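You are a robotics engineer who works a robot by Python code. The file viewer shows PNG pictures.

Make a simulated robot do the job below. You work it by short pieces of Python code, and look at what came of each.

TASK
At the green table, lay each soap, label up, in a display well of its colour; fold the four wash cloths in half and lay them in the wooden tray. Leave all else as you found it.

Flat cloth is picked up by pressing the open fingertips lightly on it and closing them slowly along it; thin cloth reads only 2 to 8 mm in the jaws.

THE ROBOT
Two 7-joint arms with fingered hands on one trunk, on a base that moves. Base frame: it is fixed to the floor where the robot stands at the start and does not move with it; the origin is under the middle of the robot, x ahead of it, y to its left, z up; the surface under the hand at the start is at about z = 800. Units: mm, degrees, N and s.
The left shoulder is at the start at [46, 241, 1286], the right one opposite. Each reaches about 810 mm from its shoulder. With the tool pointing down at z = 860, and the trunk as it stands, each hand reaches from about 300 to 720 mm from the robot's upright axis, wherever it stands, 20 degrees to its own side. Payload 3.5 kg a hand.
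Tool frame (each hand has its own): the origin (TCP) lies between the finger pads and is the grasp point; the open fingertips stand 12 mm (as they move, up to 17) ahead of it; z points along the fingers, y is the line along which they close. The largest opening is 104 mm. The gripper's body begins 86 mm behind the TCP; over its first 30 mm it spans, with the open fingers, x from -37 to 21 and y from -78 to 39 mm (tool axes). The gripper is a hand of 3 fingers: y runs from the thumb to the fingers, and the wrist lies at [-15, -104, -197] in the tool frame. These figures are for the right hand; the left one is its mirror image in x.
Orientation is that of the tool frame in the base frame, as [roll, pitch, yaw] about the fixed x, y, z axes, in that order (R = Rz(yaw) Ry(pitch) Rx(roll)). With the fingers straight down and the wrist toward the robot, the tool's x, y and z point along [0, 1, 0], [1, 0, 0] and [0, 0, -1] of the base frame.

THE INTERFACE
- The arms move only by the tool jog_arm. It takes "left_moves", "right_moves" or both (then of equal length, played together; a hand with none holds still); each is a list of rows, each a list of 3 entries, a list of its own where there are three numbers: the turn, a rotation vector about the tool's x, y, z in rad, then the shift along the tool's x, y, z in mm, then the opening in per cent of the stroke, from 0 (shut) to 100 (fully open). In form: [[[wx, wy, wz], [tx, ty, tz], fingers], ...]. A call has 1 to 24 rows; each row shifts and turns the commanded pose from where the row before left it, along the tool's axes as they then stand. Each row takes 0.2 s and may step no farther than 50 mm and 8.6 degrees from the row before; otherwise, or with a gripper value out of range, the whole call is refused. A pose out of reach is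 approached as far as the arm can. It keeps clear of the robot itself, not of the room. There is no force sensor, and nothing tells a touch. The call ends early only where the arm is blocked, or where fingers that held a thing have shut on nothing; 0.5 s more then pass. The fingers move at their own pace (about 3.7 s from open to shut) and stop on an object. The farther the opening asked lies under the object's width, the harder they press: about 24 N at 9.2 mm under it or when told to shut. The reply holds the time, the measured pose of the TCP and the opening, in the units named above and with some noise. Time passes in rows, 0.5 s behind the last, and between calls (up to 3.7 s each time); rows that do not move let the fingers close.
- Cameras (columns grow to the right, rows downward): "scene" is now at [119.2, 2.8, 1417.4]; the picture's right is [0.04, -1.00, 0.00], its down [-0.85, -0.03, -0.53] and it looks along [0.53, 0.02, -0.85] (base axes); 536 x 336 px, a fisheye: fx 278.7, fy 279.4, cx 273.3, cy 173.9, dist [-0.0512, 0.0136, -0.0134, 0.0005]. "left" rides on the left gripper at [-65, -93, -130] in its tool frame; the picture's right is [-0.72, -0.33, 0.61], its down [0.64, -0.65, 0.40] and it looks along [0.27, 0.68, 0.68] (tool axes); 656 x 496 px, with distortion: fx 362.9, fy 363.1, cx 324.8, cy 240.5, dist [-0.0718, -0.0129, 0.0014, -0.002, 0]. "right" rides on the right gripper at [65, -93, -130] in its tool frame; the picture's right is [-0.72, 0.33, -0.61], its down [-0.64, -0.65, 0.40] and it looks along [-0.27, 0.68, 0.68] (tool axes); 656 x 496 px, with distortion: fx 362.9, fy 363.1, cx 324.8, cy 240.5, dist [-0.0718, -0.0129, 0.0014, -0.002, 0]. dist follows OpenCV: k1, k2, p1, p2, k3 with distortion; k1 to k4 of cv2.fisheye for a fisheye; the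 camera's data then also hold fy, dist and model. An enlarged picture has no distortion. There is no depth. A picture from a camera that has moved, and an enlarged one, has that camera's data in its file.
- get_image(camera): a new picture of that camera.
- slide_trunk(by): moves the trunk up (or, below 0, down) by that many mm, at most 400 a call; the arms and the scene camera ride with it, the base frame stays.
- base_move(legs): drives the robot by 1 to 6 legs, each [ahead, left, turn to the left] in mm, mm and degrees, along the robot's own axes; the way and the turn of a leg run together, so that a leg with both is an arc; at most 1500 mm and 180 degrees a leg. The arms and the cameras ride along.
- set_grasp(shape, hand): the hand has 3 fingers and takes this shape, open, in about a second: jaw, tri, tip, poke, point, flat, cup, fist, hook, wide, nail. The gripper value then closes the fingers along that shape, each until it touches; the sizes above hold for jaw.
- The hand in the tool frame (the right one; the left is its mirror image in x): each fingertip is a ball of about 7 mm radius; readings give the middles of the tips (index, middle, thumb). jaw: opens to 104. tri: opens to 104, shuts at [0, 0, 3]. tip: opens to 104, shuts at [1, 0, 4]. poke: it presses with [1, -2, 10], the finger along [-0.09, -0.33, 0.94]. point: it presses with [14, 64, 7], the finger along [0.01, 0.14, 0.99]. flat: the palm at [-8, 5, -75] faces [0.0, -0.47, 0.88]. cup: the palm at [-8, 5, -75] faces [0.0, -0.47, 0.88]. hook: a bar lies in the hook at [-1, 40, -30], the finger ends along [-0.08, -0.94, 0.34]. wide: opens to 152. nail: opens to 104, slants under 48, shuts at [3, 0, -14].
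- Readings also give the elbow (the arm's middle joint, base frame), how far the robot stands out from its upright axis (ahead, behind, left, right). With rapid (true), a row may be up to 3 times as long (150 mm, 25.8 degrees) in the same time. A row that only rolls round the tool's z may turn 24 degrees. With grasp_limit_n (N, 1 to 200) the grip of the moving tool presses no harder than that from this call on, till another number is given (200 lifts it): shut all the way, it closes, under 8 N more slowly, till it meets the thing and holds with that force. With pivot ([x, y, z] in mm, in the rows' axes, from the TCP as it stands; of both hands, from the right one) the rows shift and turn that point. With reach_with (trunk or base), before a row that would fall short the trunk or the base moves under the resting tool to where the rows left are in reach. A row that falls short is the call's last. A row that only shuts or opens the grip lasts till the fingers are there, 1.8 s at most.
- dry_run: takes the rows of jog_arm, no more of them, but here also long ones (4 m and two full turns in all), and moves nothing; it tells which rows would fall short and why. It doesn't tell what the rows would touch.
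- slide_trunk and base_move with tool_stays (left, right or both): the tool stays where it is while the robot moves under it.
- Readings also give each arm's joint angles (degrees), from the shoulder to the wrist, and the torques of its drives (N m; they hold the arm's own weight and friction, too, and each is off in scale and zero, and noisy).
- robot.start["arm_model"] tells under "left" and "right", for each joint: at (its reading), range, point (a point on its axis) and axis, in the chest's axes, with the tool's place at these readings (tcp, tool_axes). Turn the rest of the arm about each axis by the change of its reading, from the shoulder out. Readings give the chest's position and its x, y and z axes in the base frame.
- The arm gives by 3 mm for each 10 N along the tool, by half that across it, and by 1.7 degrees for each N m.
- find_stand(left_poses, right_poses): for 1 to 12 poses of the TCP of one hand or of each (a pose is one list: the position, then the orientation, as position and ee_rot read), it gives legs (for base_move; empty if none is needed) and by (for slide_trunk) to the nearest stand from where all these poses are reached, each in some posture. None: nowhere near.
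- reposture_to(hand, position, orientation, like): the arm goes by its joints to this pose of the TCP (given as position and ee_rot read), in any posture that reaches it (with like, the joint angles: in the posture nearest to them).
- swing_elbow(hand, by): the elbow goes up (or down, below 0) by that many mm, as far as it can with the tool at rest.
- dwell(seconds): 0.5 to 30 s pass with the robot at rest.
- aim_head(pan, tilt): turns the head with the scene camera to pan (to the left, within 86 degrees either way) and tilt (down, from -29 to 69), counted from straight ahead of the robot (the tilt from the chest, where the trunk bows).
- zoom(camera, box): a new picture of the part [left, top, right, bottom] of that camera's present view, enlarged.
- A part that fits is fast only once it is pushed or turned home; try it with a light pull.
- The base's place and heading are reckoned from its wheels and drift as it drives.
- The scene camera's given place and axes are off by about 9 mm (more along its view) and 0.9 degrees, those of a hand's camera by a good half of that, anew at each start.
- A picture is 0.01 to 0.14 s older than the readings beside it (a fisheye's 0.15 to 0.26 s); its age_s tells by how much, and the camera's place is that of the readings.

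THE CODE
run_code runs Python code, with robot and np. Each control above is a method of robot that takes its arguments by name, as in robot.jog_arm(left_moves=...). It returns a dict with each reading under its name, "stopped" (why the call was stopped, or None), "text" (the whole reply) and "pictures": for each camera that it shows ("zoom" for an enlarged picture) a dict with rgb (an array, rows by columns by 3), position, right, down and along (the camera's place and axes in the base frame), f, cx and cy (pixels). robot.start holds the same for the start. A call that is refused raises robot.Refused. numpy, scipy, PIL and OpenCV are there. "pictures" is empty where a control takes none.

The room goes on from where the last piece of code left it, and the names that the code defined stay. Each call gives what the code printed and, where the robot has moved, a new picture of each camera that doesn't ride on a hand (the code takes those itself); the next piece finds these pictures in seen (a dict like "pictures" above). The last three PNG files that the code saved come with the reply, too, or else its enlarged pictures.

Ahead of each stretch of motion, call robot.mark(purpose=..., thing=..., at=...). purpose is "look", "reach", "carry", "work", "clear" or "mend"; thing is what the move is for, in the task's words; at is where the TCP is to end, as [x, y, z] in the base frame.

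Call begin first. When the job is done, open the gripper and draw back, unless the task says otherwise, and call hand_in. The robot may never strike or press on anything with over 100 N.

Request:
begin()

```text
The code runs in /workdir/runs/start0.
t: 0.0
left_position: [389.0, 129.5, 1023.8]
left_ee_rot: [180.0, 0.0, 90.0]
left_width: 103.7
left_shape: jaw
left_fingertips: [[-6.2, 57.6, 3.2], [10.8, 58.7, 4.2], [-0.1, -58.8, 1.5]]
left_joint angles: [17.7, 1.6, -24.6, 137.4, -9.0, -115.1, 19.5]
left_joint torques: [6.97, -2.38, 0.32, 3.36, -0.13, 0.5, 0.1]
left_elbow: [142.0, 237.0, 998.0]
right_position: [418.9, -292.6, 1014.5]
right_ee_rot: [180.0, 0.0, 90.0]
right_width: 103.7
right_shape: jaw
right_fingertips: [[5.5, 58.6, 3.0], [-11.0, 59.6, 4.3], [0.7, -59.3, 2.7]]
right_joint angles: [13.6, 34.9, -2.7, 132.6, 29.3, -97.8, 24.8]
right_joint torques: [6.3, 5.56, 3.27, 3.61, -0.2, 0.59, 0.0]
right_elbow: [115.0, -412.0, 1045.0]
trunk travel left (down, up): [-381.0, 373.0]
robot x, y, heading: [-2.3, -1.2, -0.0]
stands out: [500.0, 240.0, 300.0, 480.0]
chest position: [25.8, -0.0, 1287.1]
chest axes: [[0.9974, 0.0, -0.0717], [0.0, 1.0, 0.0], [0.0717, 0.0, 0.9974]]
head pan, tilt: [2.1, 57.8]
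at 0 s; pictures: scene
```

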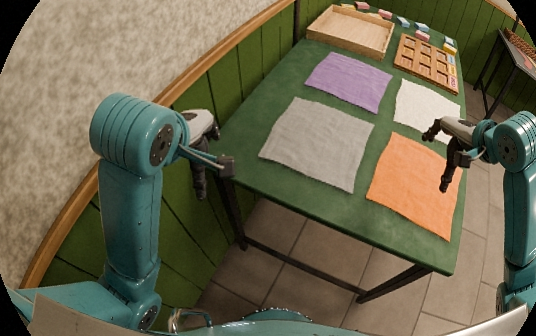

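```python
print(robot.start.keys())
print(robot.start['arm_model'])
p=robot.start['pictures']['scene']
print({k:v for k,v in p.items() if k!='rgb'})
from PIL import Image
r=robot.zoom(camera='scene',box=[290,0,480,120])
print({k:v for k,v in r['pictures']['zoom'].items() if k!='rgb'}, r['pictures']['zoom']['rgb'].shape)
r2=robot.zoom(camera='scene',box=[200,40,500,290])
```

```text
dict_keys(['stopped', 'text', 't', 'left_position', 'left_ee_rot', 'left_width', 'left_shape', 'left_fingertips', 'left_joint angles', 'left_joint torques', 'left_elbow', 'right_position', 'right_ee_rot', 'right_width', 'right_shape', 'right_fingertips', 'right_joint angles', 'right_joint torques', 'right_elbow', 'trunk travel left (down, up)', 'robot x, y, heading', 'stands out', 'chest position', 'chest axes', 'head pan, tilt', 'pictures', 'arm_model'])
{'left': {'at': [17.73, 1.58, -24.59, 137.36, -9.05, -115.06, 19.49], 'range': [[-66.0, 170.0], [-23.0, 147.0], [-147.0, 147.0], [2.0, 144.0], [-164.0, 164.0], [-115.0, 115.0], [-172.0, 172.0]], 'point': [[20.0, 173.5, 0.0], [20.0, 240.5, 0.0], [47.5, 243.0, -86.1], [136.8, 236.9, -279.5], [193.6, 201.7, -214.0], [262.8, 144.5, -47.3], [298.9, 144.5, -88.7]], 'axis': [[0.0, -1.0, 0.0], [0.9525, 0.0, 0.3046], [-0.3045, -0.0275, 0.9521], [-0.3888, -0.9089, -0.1506], [-0.3651, 0.3021, -0.8806], [-0.2509, -0.9428, -0.2194], [-0.6575, -0.0004, 0.7535]], 'slides': [False, False, False, False, False, False, False], 'tcp': [381.1, 129.5, -236.5], 'tool_axes': [[-0.0005, 1.0, 0.0], [0.9974, 0.0005, 0.0716], [0.0716, 0.0, -0.9974]]}, 'right': {'at': [13.57, 34.87, -2.7, 132.59, 29.26, -97.75, 24.75], 'range': [[-66.0, 170.0], [-23.0, 147.0], [-147.0, 147.0], [2.0, 144.0], [-164.0, 164.0], [-115.0, 115.0], [-172.0, 172.0]], 'point': [[20.0, -173.5, 0.0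], [20.0, -240.5, 0.0], [37.4, -292.3, -72.2], [106.1, -411.8, -234.6], [181.7, -386.2, -185.6], [293.3, -307.6, -54.4], [329.4, -307.6, -95.9]], 'axis': [[0.0, -1.0, 0.0], [-0.9721, 0.0, -0.2347], [0.1925, -0.5717, -0.7975], [-0.0882, -0.8195, 0.5662], [0.5893, 0.4153, 0.693], [0.3155, -0.9079, 0.2759], [0.6575, -0.0004, -0.7534]], 'slides': [False, False, False, False, False, False, False], 'tcp': [411.6, -292.6, -243.7], 'tool_axes': [[-0.0001, 1.0, -0.0006], [0.9974, 0.0001, 0.0717], [0.0717, -0.0006, -0.9974]]}}
{'position': array([ 119.2,    2.8, 1417.4]), 'right': array([ 0.0372, -0.9993,  0.    ]), 'down': array([-0.8455, -0.0315, -0.533 ]), 'along': array([ 0.5327,  0.0198, -0.8461]), 'f': 278.7, 'cx': 273.3, 'cy': 173.9, 'fy': 279.4, 'dist': array([-0.0512,  0.0136, -0.0134,  0.0005]), 'model': 'fisheye', 'age_s': 0.202}
{'position': array([ 119.2,    2.8, 1417.4]), 'right': array([ 0.0372, -0.9993,  0.    ]), 'down': array([-0.8455, -0.0315, -0.533 ]), 'along': array([ 0.5327,  0.0198, -0.8461]), 'f': 448.8, 'cx': -27.5, 'cy': 548.2, 'age_s': 0.202} (536, 536, 3)
at 0 s; pictures: 002_zoom.png, 003_zoom.png
```

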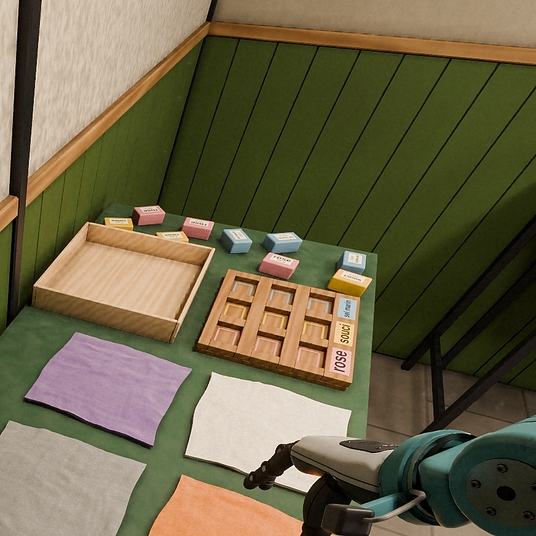

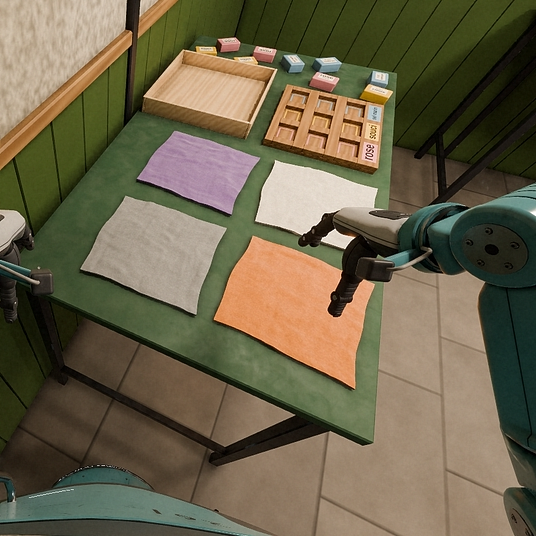

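```python
import cv2, numpy as np
from scipy.spatial.transform import Rotation as Rot
def ray(p,u,v):
    f=p['f']; fy=p.get('fy',f)
    K=np.array([[f,0,p['cx']],[0,fy,p['cy']],[0,0,1.]])
    pt=np.array([[[u,v]]],float)
    if p.get('dist') is not None:
        if p.get('model')=='fisheye': n=cv2.fisheye.undistortPoints(pt,K,np.array(p['dist'],float))[0,0]
        else: n=cv2.undistortPoints(pt,K,np.array(p['dist'],float))[0,0]
    else: n=np.array([(u-p['cx'])/f,(v-p['cy'])/fy])
    d=n[0]*np.array(p['right'])+n[1]*np.array(p['down'])+np.array(p['along'])
    return d/np.linalg.norm(d)
def bp(p,u,v,z):
    d=ray(p,u,v); o=np.array(p['position'],float)
    return o+d*(z-o[2])/d[2]
def proj(p,P):
    P=np.atleast_2d(np.array(P,float))-np.array(p['position'],float)
    c=np.stack([P@p['right'],P@p['down'],P@p['along']],1)
    f=p['f']; fy=p.get('fy',f)
    K=np.array([[f,0,p['cx']],[0,fy,p['cy']],[0,0,1.]])
    if p.get('dist') is not None:
        if p.get('model')=='fisheye': return cv2.fisheye.projectPoints(c[None],np.zeros(3),np.zeros(3),K,np.array(p['dist'],float))[0][0]
        return cv2.projectPoints(c,np.zeros(3),np.zeros(3),K,np.array(p['dist'],float))[0][:,0]
    return np.stack([f*c[:,0]/c[:,2]+p['cx'],fy*c[:,1]/c[:,2]+p['cy']],1)
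np.set_printoptions(precision=1,suppress=True,linewidth=150)
Z0=r['pictures']['zoom']; Z1=r2['pictures']['zoom']
for n,(u,v) in dict(tNR=(373,441),tFR=(396,73),tFL=(195,37),tNL=(35,290),g1=(126,196),g2=(227,228),g3=(196,313),g4=(80,269),o1=(252,236),o3=(356,388),o4=(213,319),p1=(173,131),p2=(261,157),p3=(231,214),p4=(137,179),w1=(275,160),w2=(378,188),w4=(255,221),trayNL=(143,111),trayNR=(245,138),wellNL=(263,144),wellNR=(375,172)).items():
    print(n,bp(Z1,u,v,800))
for n,(u,v) in dict(legR=(212,464),legL=(60,383)).items(): print(n,bp(Z1,u,v,0))
r3=robot.zoom(camera='scene',box=[335,0,475,70])
r4=robot.zoom(camera='scene',box=[420,0,536,140])
```

```text
tNR [ 219.6 -464.3  800. ]
tFR [ 1512.8 -1065.1   800. ]
tFL [1794.9 -346.4  800. ]
tNL [502.4 157.  800. ]
g1 [808.7 -45.8 800. ]
g2 [ 702.8 -297.4  800. ]
g3 [ 457.9 -191.   800. ]
g4 [563.1  61.6 800. ]
o1 [ 678.5 -354.4  800. ]
o3 [ 310.3 -469.3  800. ]
o4 [ 445.  -224.8  800. ]
p1 [1110.6 -196.5  800. ]
p2 [ 989.5 -445.6  800. ]
p3 [ 751.9 -315.9  800. ]
p4 [878.4 -77.  800. ]
w1 [ 977.  -483.4  800. ]
w2 [ 865.9 -735.5  800. ]
w4 [ 729.4 -372.5  800. ]
trayNL [1220.7 -105.6  800. ]
trayNR [1081.9 -416.9  800. ]
wellNL [1053.2 -465.8  800. ]
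wellNR [ 933.4 -754.5  800. ]
legR [ 245.5 -425.     0. ]
legL [532.3 183.5   0. ]
at 0 s; pictures: 004_zoom.png, 005_zoom.png
```

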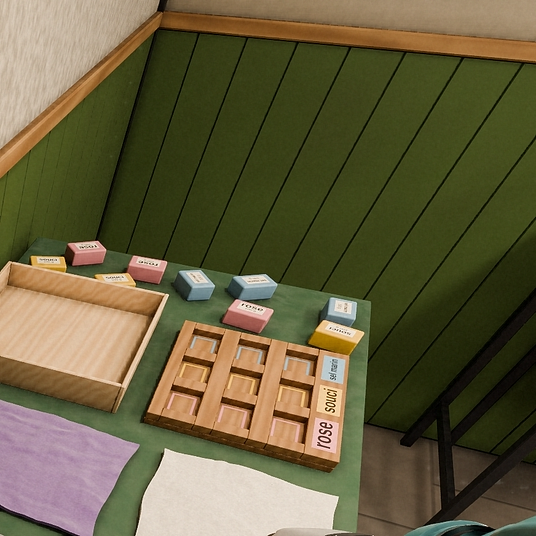

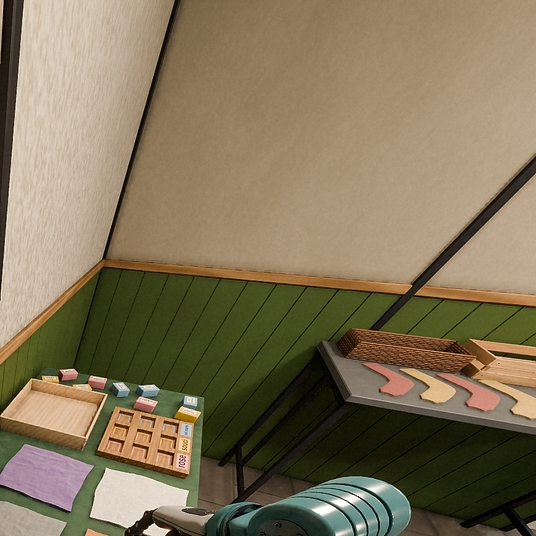

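```python
robot.mark(purpose='look',thing='aisle beside the green table',at=[419,-293,1014])
a=robot.aim_head(pan=-55,tilt=40)
print(a['text'])
S1=a['pictures']['scene'] if a['pictures'] else None
z=robot.zoom(camera='scene',box=[100,0,436,336]); Za=z['pictures']['zoom']
```

```text
t: 1.7
left_position: [388.9, 129.5, 1023.8]
left_ee_rot: [180.0, 0.0, 90.0]
left_width: 103.7
left_shape: jaw
left_fingertips: [[-6.2, 57.6, 3.2], [10.8, 58.7, 4.2], [-0.1, -58.8, 1.5]]
left_joint angles: [17.7, 1.6, -24.6, 137.4, -9.1, -115.1, 19.5]
left_joint torques: [6.99, -2.37, 0.31, 3.26, -0.15, 0.51, 0.1]
left_elbow: [142.0, 237.0, 998.0]
right_position: [418.9, -292.6, 1014.5]
right_ee_rot: [180.0, 0.0, 90.0]
right_width: 103.7
right_shape: jaw
right_fingertips: [[5.5, 58.6, 3.0], [-11.0, 59.6, 4.3], [0.7, -59.3, 2.7]]
right_joint angles: [13.6, 34.9, -2.7, 132.6, 29.3, -97.8, 24.8]
right_joint torques: [6.21, 5.43, 3.22, 3.52, -0.16, 0.58, 0.04]
right_elbow: [115.0, -412.0, 1045.0]
trunk travel left (down, up): [-381.0, 373.0]
robot x, y, heading: [-2.3, -1.2, -0.0]
stands out: [500.0, 240.0, 300.0, 480.0]
chest position: [25.8, -0.0, 1287.1]
chest axes: [[0.9974, 0.0, -0.0717], [0.0, 1.0, 0.0], [0.0717, 0.0, 0.9974]]
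head pan, tilt: [-55.0, 40.0]
at 2 s; pictures: scene, 007_zoom.png
```

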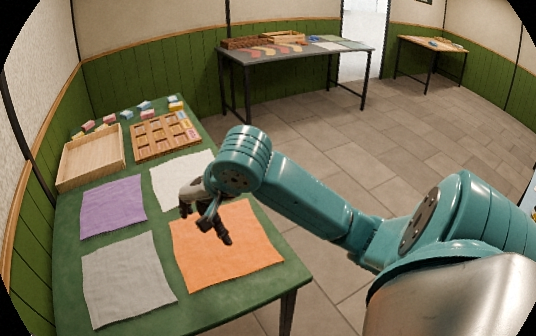

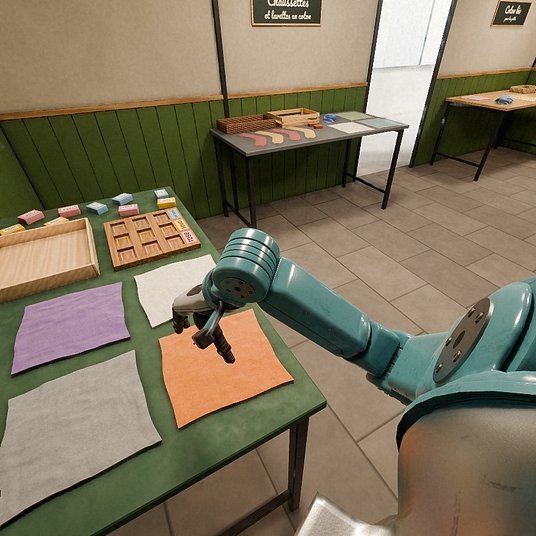

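```python
th=np.radians(-24.9); eu=np.array([np.cos(th),np.sin(th),0]); ev=np.array([-np.sin(th),np.cos(th),0]); O=np.array([220,-464,0.])
def T(P): P=np.array(P,float)-O; return np.array([P@eu,P@ev,P[2]])
for n,(u,v,zz) in dict(greyleg1=(254,229,0),greyleg2=(226,216,0),greyleg3=(384,208,0),wallfloor=(205,217,0),tNR=(327,401,800),tFR=(171,186,800),legNR=(293,509,0),o3=(294,379,800),o4=(179,428,800),g3=(161,440,800)).items():
    P=bp(Za,u,v,zz); print(n,P,T(P))
for n,(u,v) in dict(tNR=(373,441),tFR=(396,73),tFL=(195,37),tNL=(35,290),g1=(126,196),g2=(227,228),g3=(196,313),g4=(80,269),o1=(252,236),o3=(356,388),o4=(213,319),p1=(173,131),p2=(261,157),p3=(231,214),p4=(137,179),w1=(275,160),w2=(378,188),w4=(255,221),trayNL=(143,111),trayNR=(245,138),wellNL=(263,144),wellNR=(375,172)).items():
    print(n,T(bp(Z1,u,v,800)))
Z3=r3['pictures']['zoom']
for n,(u,v) in dict(y1=(48,261),p1=(86,246),y2=(115,279),p2=(148,264),b1=(195,278),b2=(254,281),p3=(250,309),b3=(342,307),y3=(338,331)).items():
    print(n,T(bp(Z3,u,v,830)))
print(robot.find_stand.__doc__)
```

```text
greyleg1 [ 1729.5 -1977.8     0. ] [2006.6 -737.5    0. ]
greyleg2 [ 2118.5 -2016.7     0. ] [2375.8 -609.     0. ]
greyleg3 [  889.6 -3089.7     0. ] [ 1712.9 -2099.7     0. ]
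wallfloor [ 2275.  -1881.9     0. ] [2461.  -420.8    0. ]
tNR [ 213.9 -425.9  800. ] [-21.6  32.  800. ]
tFR [ 1466.2 -1022.8   800. ] [1365.6   17.9  800. ]
legNR [ 253.3 -384.8    0. ] [-3.1 85.9  0. ]
o3 [ 305.1 -430.2  800. ] [ 62.9  66.5 800. ]
o4 [ 439.5 -194.8  800. ] [ 85.8 336.6 800. ]
g3 [ 450.6 -157.6  800. ] [ 80.2 375.1 800. ]
tNR [ -0.2  -0.4 800. ]
tFR [1425.7   -0.9  800. ]
tFL [1379.   769.8  800. ]
tNL [ -5.3 682.2 800. ]
g1 [357.9 627.2 800. ]
g2 [367.7 354.4 800. ]
g3 [100.9 347.8 800. ]
g4 [ 89.9 621.2 800. ]
o1 [369.7 292.5 800. ]
o3 [ 84.2  33.2 800. ]
o4 [103.4 311.6 800. ]
p1 [695.2 617.6 800. ]
p2 [690.2 340.7 800. ]
p3 [420.1 358.2 800. ]
p4 [434.2 628.2 800. ]
w1 [694.8 301.1 800. ]
w2 [700.2  25.7 800. ]
w4 [423.5 297.4 800. ]
trayNL [756.8 746.4 800. ]
trayNR [761.9 405.6 800. ]
wellNL [756.5 349.2 800. ]
wellNR [769.5  36.8 800. ]
y1 [1212.7  678.8  830. ]
p1 [1328.5  622.   830. ]
y2 [1195.9  521.   830. ]
p2 [1301.7  471.6  830. ]
b1 [1281.   364.6  830. ]
b2 [1325.5  246.6  830. ]
p3 [1192.5  238.7  830. ]
b3 [1288.6   68.5  830. ]
y3 [1180.2   70.8  830. ]
None
at 2 s; pictures: none, as the robot has not moved
```

```python
def B(u,v,z): P=O+u*eu+v*ev; P[2]=z; return P
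for x in (600,750,850,950,1050):
    try:
        q=robot.find_stand(right_poses=[[x,-240,815,180,0,90]])
        print(x,q['text'])
    except Exception as e: print(x,e)
for (u,v) in ((1212,678),(1200,520),(920,560),(690,620)):
  for yaw in (155,):
    P=B(u,v,815)
    try:
        q=robot.find_stand(right_poses=[[*map(float,P),180,0,yaw]])
        print(u,v,q['text'])
    except Exception as e: print(e)
q=robot.dry_run(right_moves=[[[0,0,0],[0,380,200],100]]); print(q['text'])
q=robot.dry_run(right_moves=[[[0,0,0],[0,480,200],100]]); print(q['text'])
```

```text
600 legs: []
by: -100.0
750 legs: [[150.0, 0.0, 0.0]]
by: -100.0
850 legs: [[150.0, 0.0, 0.0]]
by: -300.0
950 legs: [[150.0, 0.0, 0.0], [0.0, 0.0, 30.0]]
by: -300.0
1050 legs: [[825.0, 450.0, 0.0]]
by: -200.0
1212 678 legs: [[1125.0, -975.0, 0.0], [0.0, 0.0, 90.0]]
by: -100.0
1200 520 legs: [[1050.0, -900.0, 0.0], [0.0, 0.0, 60.0]]
by: -100.0
920 560 legs: [[1200.0, 300.0, 0.0], [0.0, 0.0, -15.0]]
by: -300.0
690 620 legs: [[1050.0, 375.0, 0.0]]
by: -100.0
right hand would fall short: row 1 (row 1: the arm is stretched; short by 126.0 mm and 0.0 degrees; the last pose is in reach with the trunk moved by -350.0 mm; with reach_with the robot looks for a place from which the rows are in reach)
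right fingertips at the last pose, as now bent (base frame): [[857.0, -287.0, 811.0], [858.0, -304.0, 810.0], [740.0, -293.0, 812.0]]
right hand would fall short: row 1 (row 1: the arm is stretched; short by 219.0 mm and 0.0 degrees; no clear posture reaches the last pose from here; it does with the base 200.0 mm ahead and 0.0 to the left and the trunk moved by -150.0; with reach_with the robot looks for a place from which the rows are in reach)
right fingertips at the last pose, as now bent (base frame): [[957.0, -287.0, 811.0], [958.0, -304.0, 810.0], [840.0, -293.0, 812.0]]
at 2 s; pictures: scene
```

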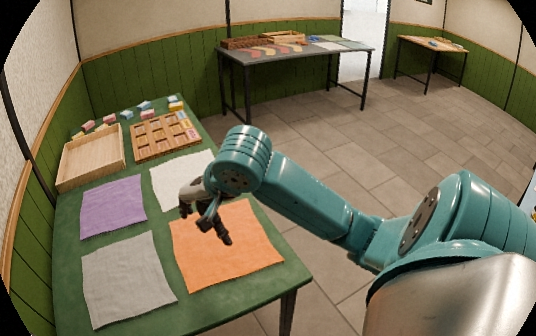

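```python
robot.mark(purpose='look',thing='way round the corner of the green table',at=[419,-293,1014])
a=robot.aim_head(pan=-86,tilt=45)
z=robot.zoom(camera='scene',box=[200,0,536,336]); Zb=z['pictures']['zoom']
```

```text
at 3 s; pictures: scene, 022_zoom.png
```

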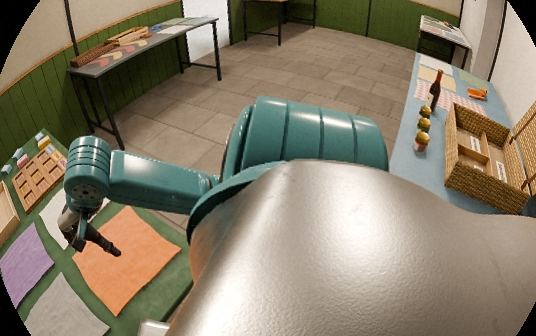

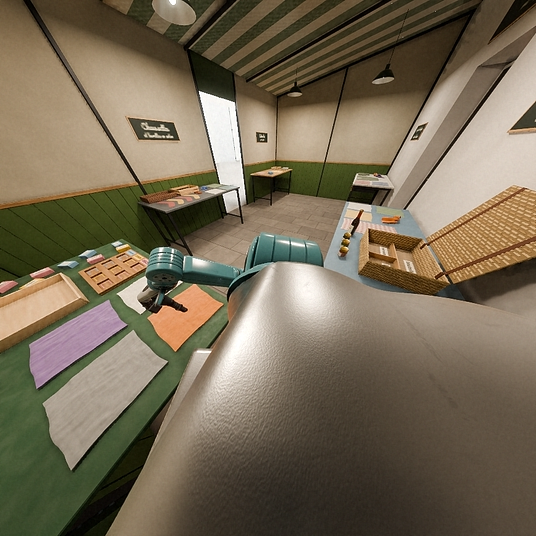

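```python
S=seen['scene']
print({k:v for k,v in S.items() if k!='rgb'})
for zz in (750,800,900):
  for n,(u,v) in dict(b1=(388,170),b2=(400,125),b3=(416,53),b4=(489,80),basket=(444,183),basket2=(452,103)).items():
    P=bp(S,u,v,zz); print(zz,n,P,T(P))
for n,(u,v) in dict(o1=(131,207),o3=(181,250),o4=(115,315),o2=(72,258)).items():
    P=bp(S,u,v,800); print(n,P,T(P))
z=robot.zoom(camera='scene',box=[350,20,500,220])
```

```text
{'position': array([  49.8,  -90.1, 1436. ]), 'right': array([-1. , -0.1,  0. ]), 'down': array([-0.1,  0.7, -0.7]), 'along': array([ 0.1, -0.7, -0.7]), 'f': 278.7, 'cx': 273.3, 'cy': 173.9, 'fy': 279.4, 'dist': array([-0.1,  0. , -0. ,  0. ]), 'model': 'fisheye', 'age_s': 0.198}
750 b1 [-332.7 -824.5  750. ] [-349.5 -559.7  750. ]
750 b2 [ -478.7 -1142.2   750. ] [-348.2 -909.3  750. ]
750 b3 [-1070.8 -2389.3   750. ] [ -360.2 -2289.9   750. ]
750 b4 [-1850.  -2167.6   750. ] [-1160.3 -2416.8   750. ]
750 basket [-576.2 -770.3  750. ] [-593.2 -613.   750. ]
750 basket2 [ -974.3 -1477.    750. ] [ -656.8 -1421.7   750. ]
800 b1 [-304.8 -770.9  800. ] [-346.8 -499.4  800. ]
800 b2 [ -440.2 -1065.5   800. ] [-345.6 -823.6  800. ]
800 b3 [ -989.2 -2221.8   800. ] [ -356.7 -2103.5   800. ]
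800 b4 [-1711.5 -2016.2   800. ] [-1098.4 -2221.2   800. ]
800 basket [-530.5 -720.7  800. ] [-572.7 -548.8  800. ]
800 basket2 [ -899.7 -1375.9   800. ] [ -631.7 -1298.6   800. ]
900 b1 [-249.1 -663.9  900. ] [-341.3 -378.8  900. ]
900 b2 [-363.2 -912.1  900. ] [-340.3 -652.   900. ]
900 b3 [ -825.8 -1886.6   900. ] [ -349.6 -1730.7   900. ]
900 b4 [-1434.6 -1713.4   900. ] [ -974.8 -1829.9   900. ]
900 basket [-439.3 -621.6  900. ] [-531.7 -420.5  900. ]
900 basket2 [ -750.4 -1173.8   900. ] [ -581.4 -1052.4   900. ]
o1 [ 537.4 -542.5  800. ] [320.9  62.5 800. ]
o3 [ 321.8 -418.2  800. ] [ 73.   84.4 800. ]
o4 [ 460.5 -190.2  800. ] [102.9 349.6 800. ]
o2 [ 686.3 -315.9  800. ] [360.6 330.7 800. ]
at 3 s; pictures: 024_zoom.png
```

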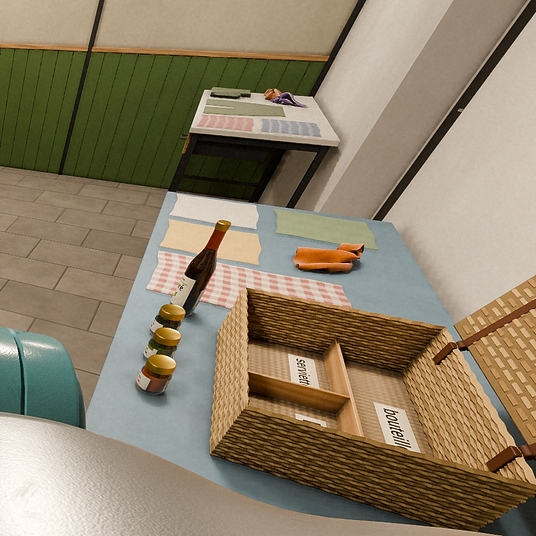

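```python
Zc=z['pictures']['zoom']
for (u,v) in ((86,425),(200,465),(300,492),(400,521),(470,532),(210,457)):
    print(T(bp(Zc,u,v,800)),T(bp(Zc,u,v,750)))
L0=robot.get_image(camera='left')['pictures']['left']; R0=robot.get_image(camera='right')['pictures']['right']
Image.fromarray(L0['rgb']).save('L0.png'); Image.fromarray(R0['rgb']).save('R0.png')
print({k:v for k,v in R0.items() if k!='rgb'})
```

```text
[-351.7 -500.9  800. ] [-354.9 -561.4  750. ]
[-558.7 -494.1  800. ] [-578.1 -554.   750. ]
[-715.5 -509.7  800. ] [-747.2 -570.7  750. ]
[-855.8 -518.7  800. ] [-898.5 -580.5  750. ]
[-950.8 -547.2  800. ] [-1001.1  -611.2   750. ]
[-574.1 -525.3  800. ] [-594.7 -587.6  750. ]
{'position': array([ 325. , -229.5, 1144.7]), 'right': array([ 0.3, -0.7,  0.6]), 'down': array([-0.7, -0.6, -0.4]), 'along': array([ 0.7, -0.3, -0.7]), 'f': 362.9, 'cx': 324.8, 'cy': 240.5, 'fy': 363.1, 'dist': array([-0.1, -0. ,  0. , -0. ,  0. ]), 'model': 'radial', 'age_s': 0.081}
at 3 s; pictures: L0.png, R0.png
```

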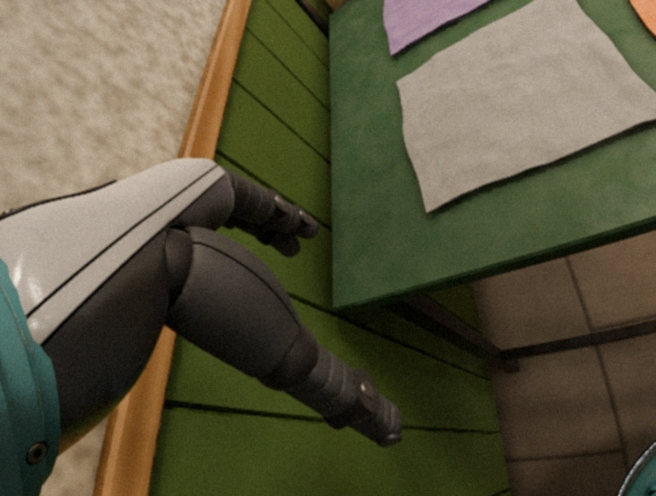

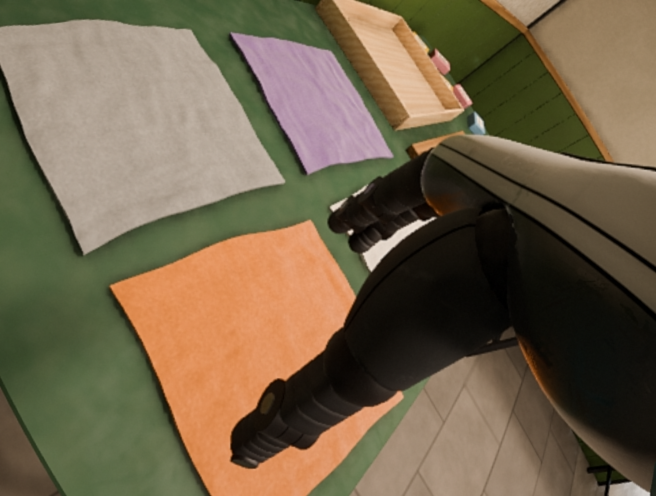

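```python
from scipy.optimize import least_squares
np.set_printoptions(precision=3,suppress=True,linewidth=150)
CAL={'scene':np.zeros(6),'left':np.zeros(6),'right':np.zeros(6)}
def corr(p,c):
    c=CAL[c] if isinstance(c,str) else c
    q=dict(p); Rm=np.stack([p['right'],p['down'],p['along']],1).astype(float)
    U,_,Vt=np.linalg.svd(Rm); Rm=U@Vt
    q['position']=np.array(p['position'],float)+Rm@c[:3]
    R2=Rm@Rot.from_rotvec(np.radians(c[3:])).as_matrix()
    q['right'],q['down'],q['along']=R2.T
    return q
def crop(p,u,v,r=12,s=12):
    im=Image.fromarray(p['rgb']); return im.transform((2*r*s,2*r*s),Image.EXTENT,(u+.5-r,v+.5-r,u+.5+r,v+.5+r),Image.BICUBIC)
from PIL import ImageDraw
def sheet(items,name,r=12,s=6,cols=8):
    w=2*r*s; n=len(items); im=Image.new('RGB',(w*cols,w*((n+cols-1)//cols)))
    for i,(p,u,v,lab) in enumerate(items):
        c=crop(p,u,v,r,s); d=ImageDraw.Draw(c); m=w/2
        d.line([m-5,m,m+5,m],fill=(255,0,0)); d.line([m,m-5,m,m+5],fill=(255,0,0)); d.text((2,2),lab,fill=(255,255,0))
        im.paste(c,(w*(i%cols),w*(i//cols)))
    im.save(name)
obs=[('scene',Z1,dict(tNR=(373,441),tFR=(396,73),g1=(126,196),g2=(227,228),g3=(196,313),g4=(80,269),o1=(252,236),o3=(356,388),o4=(213,319),p1=(173,131),p2=(261,157),p3=(231,214),p4=(137,179),w1=(275,160),w4=(255,221))),
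('scene',Za,dict(tNR=(327,401),tFR=(171,186),o3=(294,379),o4=(179,428),g3=(161,440),g2=(134,349),o1=(159,339),o2=(253,309),p2=(122,281),p3=(130,336),p4=(10,373),p1=(25,306),w4=(152,327),w1=(133,277),w2=(211,254))),
('scene',S,dict(o2=(131,207),o3=(181,250),o4=(115,315),o1=(72,258),g3=(109,326),g2=(61,272),p3=(52,268),p2=(33,222))),
('right',R0,dict(g3=(83,254),g2=(284,183),p3=(307,174),p4=(230,32),p2=(393,156),o4=(110,287),o1=(311,220),o3=(403,397),g1=(191,30))),
('left',L0,dict(g4=(427,212),g1=(396,82),p4=(393,55),tNL=(334,308)))]
sheet([(p,u,v,f'{i}{n}') for i,(c,p,d) in enumerate(obs) for n,(u,v) in d.items()],'s.png',r=10,s=6,cols=9)
def ba(obs,zfix=None):
    names=sorted({n for c,p,d in obs for n in d})
    X0=[]
    for n in names:
        for c,p,d in obs:
            if n in d: X0.append(bp(p,*d[n],800)[:2]); break
    def res(x):
        cal=dict(scene=x[:6],left=x[6:12],right=x[12:18]); z=x[18]; X=x[19:].reshape(-1,2); r=[]
        for c,p,d in obs:
            q=corr(p,cal[c]); P=[[*X[names.index(n)],z-(3 if n[0]=='t' else 0)] for n in d]
            r+=list((proj(q,P)-np.array(list(d.values()))).ravel()/1.0)
        r+=list(x[:6]/np.array([6,6,10,.6,.6,.6]))+list(x[6:12]/np.array([3,3,6,.35,.35,.35]))+list(x[12:18]/np.array([3,3,6,.35,.35,.35]))
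        return np.array(r)
    s=least_squares(res,np.r_[np.zeros(18),800,np.ravel(X0)],loss='soft_l1')
    return s,names
s,names=ba(obs); print(s.x[:18].reshape(3,6),s.x[18],np.std(s.fun[:-18]))
for n,X in zip(names,s.x[19:].reshape(-1,2)): print(n,X,T([*X,0]))
```

```text
[[-5.372  2.78  22.736  1.021 -0.443 -0.012]
 [-1.265 -0.24  -7.227  0.295 -0.167 -0.118]
 [ 0.801 -0.496  5.195  0.197  0.264  0.388]] 805.9736932486719 11.85131713386823
g1 [816.02 -31.12] [358.358 643.587   0.   ]
g2 [ 704.572 -274.546] [359.761 375.865   0.   ]
g3 [ 463.458 -170.343] [ 97.187 368.865   0.   ]
g4 [571.125  69.838] [ 93.721 632.051   0.   ]
o1 [ 683.007 -332.938] [364.786 313.822   0.   ]
o2 [ 546.145 -559.006] [335.829  51.144   0.   ]
o3 [ 444.528 -484.066] [212.105  76.333   0.   ]
o4 [ 453.83  -205.574] [103.288 332.855   0.   ]
p1 [1114.755 -181.959] [692.833 632.548   0.   ]
p2 [ 986.597 -418.861] [676.332 363.708   0.   ]
p3 [ 753.321 -293.496] [411.957 379.202   0.   ]
p4 [884.173 -61.703] [433.052 644.541   0.   ]
tFR [ 1521.044 -1039.4  ] [1422.368   25.873    0.   ]
tNL [551.12  235.539] [  5.81  773.926   0.   ]
tNR [ 236.853 -434.727] [ 2.961 33.647  0.   ]
w1 [ 977.45  -455.735] [683.56  326.411   0.   ]
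w2 [ 862.085 -699.825] [681.69   56.437   0.   ]
w4 [ 733.184 -348.723] [416.945 320.631   0.   ]
at 3 s; pictures: s.png
```

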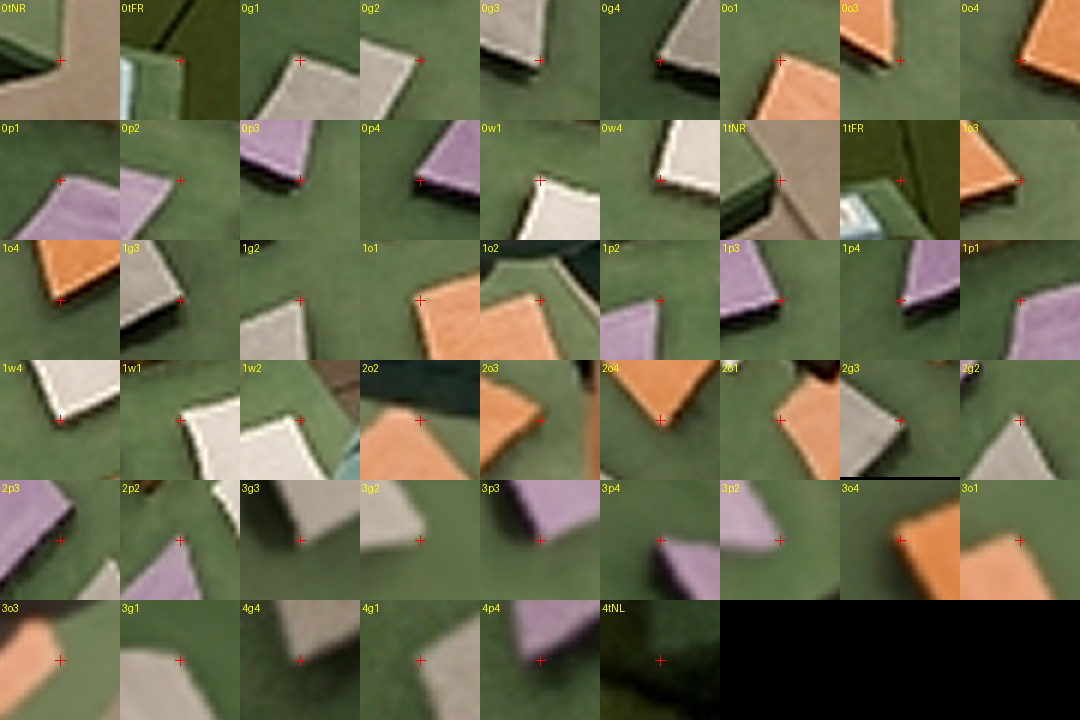

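```python
del obs[3][2]['o3']; obs[3][2]['g1']=(190,29); obs[3][2]['o1']=(310,219);obs[3][2]['o4']=(109.5,285.5)
obs[2][2]['p3']=(54,263); obs[2][2]['o2']=(127,205); obs[2][2]['o3']=(181,248.5); obs[2][2]['o4']=(115,315.5); obs[2][2]['g3']=(109.5,327); obs[2][2]['g2']=(61,271.5)
obs[1][2]['w2']=(210,253.5); obs[1][2]['o2']=(252,308); obs[1][2]['tFR']=(169.5,186); obs[1][2]['tNR']=(326.5,400.5); obs[1][2]['o3']=(293.5,379.5);obs[1][2]['o4']=(178,428)
obs[0][2]['p2']=(260,157); obs[0][2]['g2']=(226.5,227.5); obs[0][2]['o3']=(355,388.5); obs[0][2]['tNR']=(373,442);obs[0][2]['g3']=(196,314.5)
obs[4][2]['tNL']=(332.5,306)
s,names=ba(obs); print(s.x[:18].reshape(3,6),s.x[18],np.std(s.fun[:-18]))
for n,X in zip(names,s.x[19:].reshape(-1,2)): print(n,X,T([*X,0]))
print(s.fun.round(1))
```

```text
[[-2.829  1.209 24.807  0.756 -0.423  0.019]
 [ 0.112 -0.414 -8.891  0.285  0.016 -0.055]
 [ 1.694 -0.31   3.446  0.089  0.156 -0.058]] 810.2348815591674 0.44570888726105473
g1 [804.834 -32.424] [348.762 637.694   0.   ]
g2 [ 697.405 -273.921] [352.997 373.415   0.   ]
g3 [ 458.617 -171.701] [ 93.368 365.594   0.   ]
g4 [565.279  67.071] [ 89.583 627.08    0.   ]
o1 [ 676.113 -330.618] [357.556 313.023   0.   ]
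o2 [ 549.625 -558.845] [338.918  52.755   0.   ]
o3 [ 320.714 -434.067] [78.749 69.555  0.   ]
o4 [ 450.45  -205.739] [100.291 331.282   0.   ]
p1 [1099.421 -182.289] [679.063 625.792   0.   ]
p2 [ 974.248 -414.639] [663.353 362.338   0.   ]
p3 [ 744.751 -292.918] [403.941 376.118   0.   ]
p4 [872.454 -63.333] [423.109 638.129   0.   ]
tFR [ 1494.747 -1022.444] [1391.377   30.181    0.   ]
tNL [549.542 231.549] [  6.058 769.643   0.   ]
tNR [ 234.179 -432.821] [-0.266 34.25   0.   ]
w1 [ 964.056 -452.221] [669.932 323.958   0.   ]
w2 [ 854.542 -693.235] [672.073  59.239   0.   ]
w4 [ 724.389 -347.118] [408.291 318.383   0.   ]
[ 0.1  0.2  0.4  0.  -0.7 -0.7  0.1  0.8 -0.6  0.1  0.5 -0.5  0.4 -0.4 -0.2 -0.1  0.1 -0.2  1.  -0.3  0.1  0.6  0.1  0.4 -0.3 -0.5 -0.6  0.1  0.1
 -0.1 -0.3 -0.  -0.6  0.4 -0.1 -0.3 -0.3 -0.   0.3 -0.2  0.3  0.4 -0.8 -0.1 -0.8  0.4 -0.7  0.2 -0.2  0.4  0.8  1.  -0.3  0.7 -0.   0.2  0.4 -0.5
  0.  -0.   0.6 -0.7  0.7  0.   0.5  0.7 -0.4 -0.6  0.2  0.1 -0.  -0.2  0.1 -0.5  0.1 -0.9  0.1 -0.   0.4 -0.6  0.2 -0.2  0.1  0.6  0.1 -0.1  0.2
  0.1 -0.7  0.5 -0.3 -0.4 -0.   0.4  0.9 -0.6 -1.  -0.  -0.  -0.  -0.5  0.2  2.5  1.3 -0.7  0.   0.  -0.1 -1.5  0.8  0.  -0.2  0.6 -0.1  0.6  0.3
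  0.4 -0.2]
at 3 s; pictures: none, as the robot has not moved
```

```python
CAL['scene']=s.x[:6].copy(); CAL['left']=s.x[6:12].copy(); CAL['right']=s.x[12:18].copy()
O=np.array([234.2,-432.8,0]); th=np.radians(-25.0); eu=np.array([np.cos(th),np.sin(th),0]); ev=np.array([-np.sin(th),np.cos(th),0])
np.set_printoptions(precision=1,suppress=True,linewidth=150)
print('robot',T([0,0,0]))
Zcc=corr(Zc,'scene')
for (u,v) in ((86,425),(168,192),(200,465),(300,492),(400,521),(470,532),(210,457),(220,222)):
    print(T(bp(Zcc,u,v,800)),T(bp(Zcc,u,v,750)),T(bp(Zcc,u,v,900)))
Lc=corr(L0,'left')
for (u,v) in ((618,495),(630,467),(655,441)):
    print([bp(Lc,u,v,zz) for zz in (100,200,300)])
print(bp(Lc,510,372,0), T(bp(Lc,510,372,0)))
Z1c=corr(Z1,'scene')
for (u,v) in ((55,483),(75,470),(100,465),(125,470),(150,487)):
    print([bp(Z1c,u,v,zz) for zz in (100,200,300)])
```

```text
robot [-395.2  293.3    0. ]
[-328.5 -540.1  800. ] [-330.7 -601.6  750. ] [-324.1 -417.1  900. ]
[ -327.6 -2183.1   800. ] [ -329.7 -2377.6   750. ] [ -323.4 -1794.1   900. ]
[-530.7 -531.9  800. ] [-549.2 -592.8  750. ] [-493.6 -410.3  900. ]
[-682.9 -546.3  800. ] [-713.8 -608.2  750. ] [-621.1 -422.3  900. ]
[-818.3 -554.2  800. ] [-860.2 -616.8  750. ] [-734.6 -428.9  900. ]
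[-909.8 -581.5  800. ] [-959.1 -646.3  750. ] [-811.3 -451.8  900. ]
[-545.6 -562.7  800. ] [-565.4 -626.   750. ] [-506.1 -436.   900. ]
[ -529.1 -1897.1   800. ] [ -547.6 -2068.4   750. ] [ -492.3 -1554.4   900. ]
[array([187.2, 133.4, 100. ]), array([196.9, 126.7, 200. ]), array([206.6, 120. , 300. ])]
[array([223.4,  78.8, 100. ]), array([229.6,  77.2, 200. ]), array([235.9,  75.7, 300. ])]
[array([237.3,   2.3, 100. ]), array([242.3,   7.9, 200. ]), array([247.2,  13.6, 300. ])]
[562.3 187.9   0. ] [ 35.  701.2   0. ]
[array([185.7, 163.8, 100. ]), array([181.5, 151.6, 200. ]), array([177.3, 139.5, 300. ])]
[array([227.2,  99.1, 100. ]), array([219.8,  92. , 200. ]), array([212.4,  84.8, 300. ])]
[array([246. ,  13.5, 100. ]), array([237.1,  12.9, 200. ]), array([228.3,  12.3, 300. ])]
[array([234.2, -73.3, 100. ]), array([226.2, -67.2, 200. ]), array([218.3, -61. , 300. ])]
[array([ 187.1, -157.2,  100. ]), array([ 182.8, -144.6,  200. ]), array([ 178.5, -132. ,  300. ])]
at 3 s; pictures: none, as the robot has not moved
```

```python
def pose_T(rd):
    x,y,h=rd['robot x, y, heading']; t=T([x,y,0]); return np.array([t[0],t[1],h-np.degrees(th)])
def legs_for(p0,pts):
    out=[]; p=np.array(p0,float)
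    for q in pts:
        q=np.array(q,float); a=np.radians(p[2]); d=q[:2]-p[:2]
        dl=np.array([np.cos(a)*d[0]+np.sin(a)*d[1],-np.sin(a)*d[0]+np.cos(a)*d[1]]); w=np.radians(q[2]-p[2])
        if abs(w)>1e-4:
            V=np.array([[np.sin(w),-(1-np.cos(w))],[1-np.cos(w),np.sin(w)]])/w; dl=np.linalg.solve(V,dl)
        out.append([round(float(dl[0]),1),round(float(dl[1]),1),round(float(np.degrees(w)),2)]); p=q
    return out
st=a
lg=legs_for(pose_T(st),[(-385,100,-15)]); print(pose_T(st),lg)
robot.mark(purpose='reach',thing='soaps (driving round the table corner)',at=[500,-700,1014])
st=robot.base_move(legs=lg); print(st['stopped'],pose_T(st))
st=robot.aim_head(pan=-40,tilt=55)
z=robot.zoom(camera='scene',box=[120,30,440,336]); Zd=z['pictures']['zoom']
```

```text
[-396.7  291.2   25. ] [[-5.1, -195.5, -40.0]]
None [-384.   110.6  -14.1]
at 7 s; pictures: scene, 029_zoom.png
```

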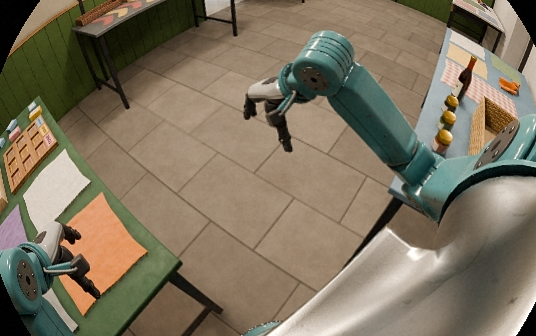

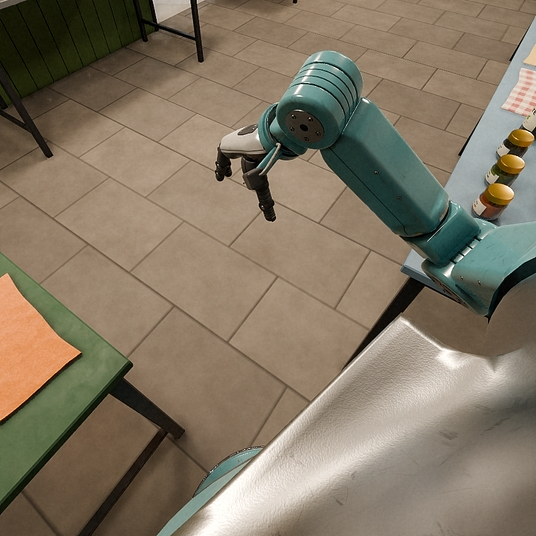

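```python
Zdc=corr(Zd,'scene')
for n,(u,v) in dict(green=(132,364),blue=(402,266),o3=(82,353),bfar=(535,15)).items():
    print(n,[T(bp(Zdc,u,v,zz)) for zz in (750,807,900)])
print('leg',T(bp(Zdc,181,437,0)), 'greyleg',T(bp(Zdc,50,156,0)),T(bp(Zdc,200,62,0)))
# triangulate blue edge using both views: edge line u const
for zz in (700,750,807,850,900):
    print(zz,T(bp(Zdc,402,266,zz)),T(bp(Zcc,86,425,zz)), 'jar', T(bp(Zdc,500,190,zz+60)),T(bp(Zcc,162,364,zz+60)))
print(st['text'])
```

```text
green [array([ 18.4,   4.4, 750. ]), array([ -8.1,   6.1, 807. ]), array([-51.4,   8.9, 900. ])]
blue [array([-311.7, -509.1,  750. ]), array([-309.3, -462.3,  807. ]), array([-305.4, -386.1,  900. ])]
o3 [array([113.1,  47.4, 750. ]), array([ 78.2,  45.3, 807. ]), array([ 21.4,  42. , 900. ])]
bfar [array([ -282.6, -2196.8,   750. ]), array([ -282.8, -2002.1,   807. ]), array([ -283. , -1684.4,   900. ])]
leg [23.9 55.4  0. ] greyleg [1785.9 -604.2    0. ] [ 1817.5 -2083.9     0. ]
700 [-313.8 -550.1  700. ] [-332.9 -663.1  700. ] jar [-429.4 -881.3  760. ] [-446.5 -902.   760. ]
750 [-311.7 -509.1  750. ] [-330.7 -601.6  750. ] jar [-418.1 -810.6  810. ] [-435.5 -816.7  810. ]
807 [-309.3 -462.3  807. ] [-328.2 -531.5  807. ] jar [-405.2 -730.   867. ] [-422.9 -719.5  867. ]
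850 [-307.5 -427.1  850. ] [-326.3 -478.6  850. ] jar [-395.4 -669.2  910. ] [-413.4 -646.2  910. ]
900 [-305.4 -386.1  900. ] [-324.1 -417.1  900. ] jar [-384.1 -598.5  960. ] [-402.4 -560.9  960. ]
t: 7.1
left_position: [316.3, -317.2, 1023.8]
left_ee_rot: [180.0, 0.0, 51.0]
left_width: 103.7
left_shape: jaw
left_fingertips: [[-6.2, 57.6, 3.2], [10.8, 58.7, 4.2], [-0.1, -58.8, 1.5]]
left_joint angles: [17.7, 1.6, -24.6, 137.4, -9.0, -115.1, 19.5]
left_joint torques: [6.98, -2.32, 0.36, 3.33, -0.13, 0.48, 0.11]
left_elbow: [192.0, -79.0, 998.0]
right_position: [74.1, -664.0, 1014.4]
right_ee_rot: [180.0, 0.0, 51.0]
right_width: 103.7
right_shape: jaw
right_fingertips: [[5.5, 58.6, 3.0], [-11.0, 59.6, 4.3], [0.7, -59.3, 2.7]]
right_joint angles: [13.6, 34.9, -2.7, 132.6, 29.3, -97.8, 24.8]
right_joint torques: [6.34, 5.39, 3.06, 3.59, -0.17, 0.55, 0.03]
right_elbow: [-237.0, -566.0, 1045.0]
trunk travel left (down, up): [-381.0, 373.0]
robot x, y, heading: [-67.2, -170.5, -39.1]
stands out: [500.0, 240.0, 300.0, 480.0]
chest position: [-47.4, -189.4, 1287.1]
chest axes: [[0.7753, -0.6275, -0.0717], [0.6291, 0.7773, 0.0], [0.0558, -0.0451, 0.9974]]
head pan, tilt: [-40.0, 55.0]
at 7 s; pictures: none, as the robot has not moved
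```

```python
AM=robot.start['arm_model']
def fk(hand,q):
    m=AM[hand]; Rm=np.eye(3); t=np.zeros(3); pts=[];axs=[]
    for i in range(7):
        a=np.array(m['axis'][i],float); a/=np.linalg.norm(a); p=np.array(m['point'][i],float)
        pts.append(Rm@p+t); axs.append(Rm@a)
        Ri=Rot.from_rotvec(a*np.radians(q[i]-m['at'][i])).as_matrix()
        t=t+Rm@(p-Ri@p); Rm=Rm@Ri
    return Rm@np.array(m['tcp'])+t, Rm@np.array(m['tool_axes']).T, np.array(pts),np.array(axs)
for h in ('left','right'):
    P=np.array(AM[h]['point']); print(np.linalg.norm(P[3]-P[1]),np.linalg.norm(P[5]-P[3]),np.linalg.norm(P[5]-np.array(AM[h]['tcp'])))
    q=list(AM[h]['at']); 
    for e in (2,15,25,35):
        q[3]=e; p,Rm,pts,ax=fk(h,q); print(e,np.linalg.norm(pts[5]-pts[1]))
Z3c=corr(Z3,'scene')
for n,(u,v) in dict(y1=(48,261),p1=(86,246),y2=(115,279),p2=(148,264),b1=(195,278),b2=(254,281),p3=(250,309),b3=(342,307),y3=(338,331),w_r1=(287,432),w_r3=(183,403),w_b1=(300,365),w_b3=(205,345)).items():
    print(n,T(bp(Z3c,u,v,835)))
for n,(u,v) in dict(trNR=(122,388),trFR=(168,294),trFL=(11,262)).items():
    print(n,T(bp(Z3c,u,v,865)))
print(T(bp(Z3c,116,412,807)))
```

```text
302.9446319049077 279.8760439909068 223.6437568992258
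2 580.8853779068256
15 582.5252382054525
25 578.6961575691522
35 570.4699627731828
302.9753455316125 279.95271029229207 223.72836208223578
2 580.997373590265
15 582.6305778071777
25 578.7954172182887
35 570.5623578002135
y1 [1199.7  661.6  835. ]
p1 [1314.9  606.6  835. ]
y2 [1178.9  506.   835. ]
p2 [1283.8  458.2  835. ]
b1 [1260.2  353.2  835. ]
b2 [1301.7  238.3  835. ]
p3 [1168.6  230.1  835. ]
b3 [1260.1   65.5  835. ]
y3 [1152.4   67.6  835. ]
w_r1 [763.7 124.1 835. ]
w_r3 [771.3 289.8 835. ]
w_b1 [989.2 122.5 835. ]
w_b3 [984.1 287.9 835. ]
trNR [713.8 391.4 865. ]
trFR [1083.2  388.7  865. ]
trFL [1081.1  713.9  865. ]
[742.3 387.  807. ]
at 7 s; pictures: none, as the robot has not moved
```

```python
lg=legs_for(pose_T(st),[(-338,-92,0),(-155,-232,20),(60,-365,42),(1030,-345,90)]); print(lg)
robot.mark(purpose='reach',thing='soaps (driving to the long side of the table)',at=[float(x) for x in B(1320,75,1014)])
st=robot.base_move(legs=lg); print(st['stopped'],pose_T(st))
st=robot.aim_head(pan=0,tilt=42)
z=robot.zoom(camera='scene',box=[140,50,440,300]); Ze=z['pictures']['zoom']
```

```text
[[70.7, -195.7, 14.1], [156.7, -170.5, 20.0], [116.5, -226.1, 22.0], [425.1, -904.2, 48.0]]
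None [1009.4 -374.4   88.2]
at 18 s; pictures: scene, 033_zoom.png
```

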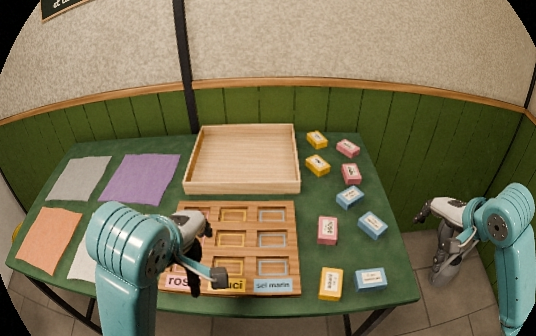

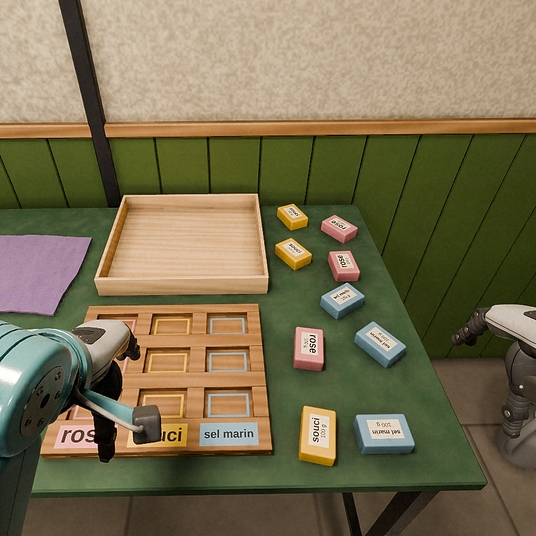

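```python
print(st['text'])
Zs1=robot.zoom(camera='scene',box=[290,115,380,205])['pictures']['zoom']
Zs2=robot.zoom(camera='scene',box=[300,205,400,305])['pictures']['zoom']
Zw=robot.zoom(camera='scene',box=[200,195,305,300])['pictures']['zoom']
def up(p,name,s=2):
    im=Image.fromarray(p['rgb']); im.resize((im.width*s,im.height*s),Image.LANCZOS).save(name)
up(Zs1,'a.png'); up(Zs2,'b.png'); up(Zw,'c.png')
L1=robot.get_image(camera='left')['pictures']['left']; R1=robot.get_image(camera='right')['pictures']['right']
```

```text
t: 17.8
left_position: [1051.0, -791.8, 1023.8]
left_ee_rot: [180.0, 0.0, 153.3]
left_width: 103.7
left_shape: jaw
left_fingertips: [[-6.2, 57.6, 3.2], [10.8, 58.7, 4.2], [-0.1, -58.8, 1.5]]
left_joint angles: [17.7, 1.6, -24.6, 137.4, -9.1, -115.1, 19.5]
left_joint torques: [7.0, -2.38, 0.3, 3.3, -0.13, 0.5, 0.1]
left_elbow: [844.0, -964.0, 998.0]
right_position: [1441.5, -954.6, 1014.5]
right_ee_rot: [-180.0, 0.0, 153.3]
right_width: 103.7
right_shape: jaw
right_fingertips: [[5.5, 58.6, 3.0], [-11.0, 59.6, 4.3], [0.7, -59.3, 2.7]]
right_joint angles: [13.6, 34.9, -2.7, 132.6, 29.3, -97.8, 24.8]
right_joint torques: [6.44, 5.35, 3.09, 3.57, -0.17, 0.58, 0.03]
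right_elbow: [1412.0, -1280.0, 1045.0]
trunk travel left (down, up): [-381.0, 373.0]
robot x, y, heading: [991.1, -1198.7, 63.2]
stands out: [500.0, 240.0, 300.0, 480.0]
chest position: [1003.6, -1174.4, 1287.1]
chest axes: [[0.448, 0.8912, -0.0717], [-0.8935, 0.4491, 0.0], [0.0322, 0.0641, 0.9974]]
head pan, tilt: [0.1, 41.9]
at 18 s; pictures: a.png, b.png, c.png
```

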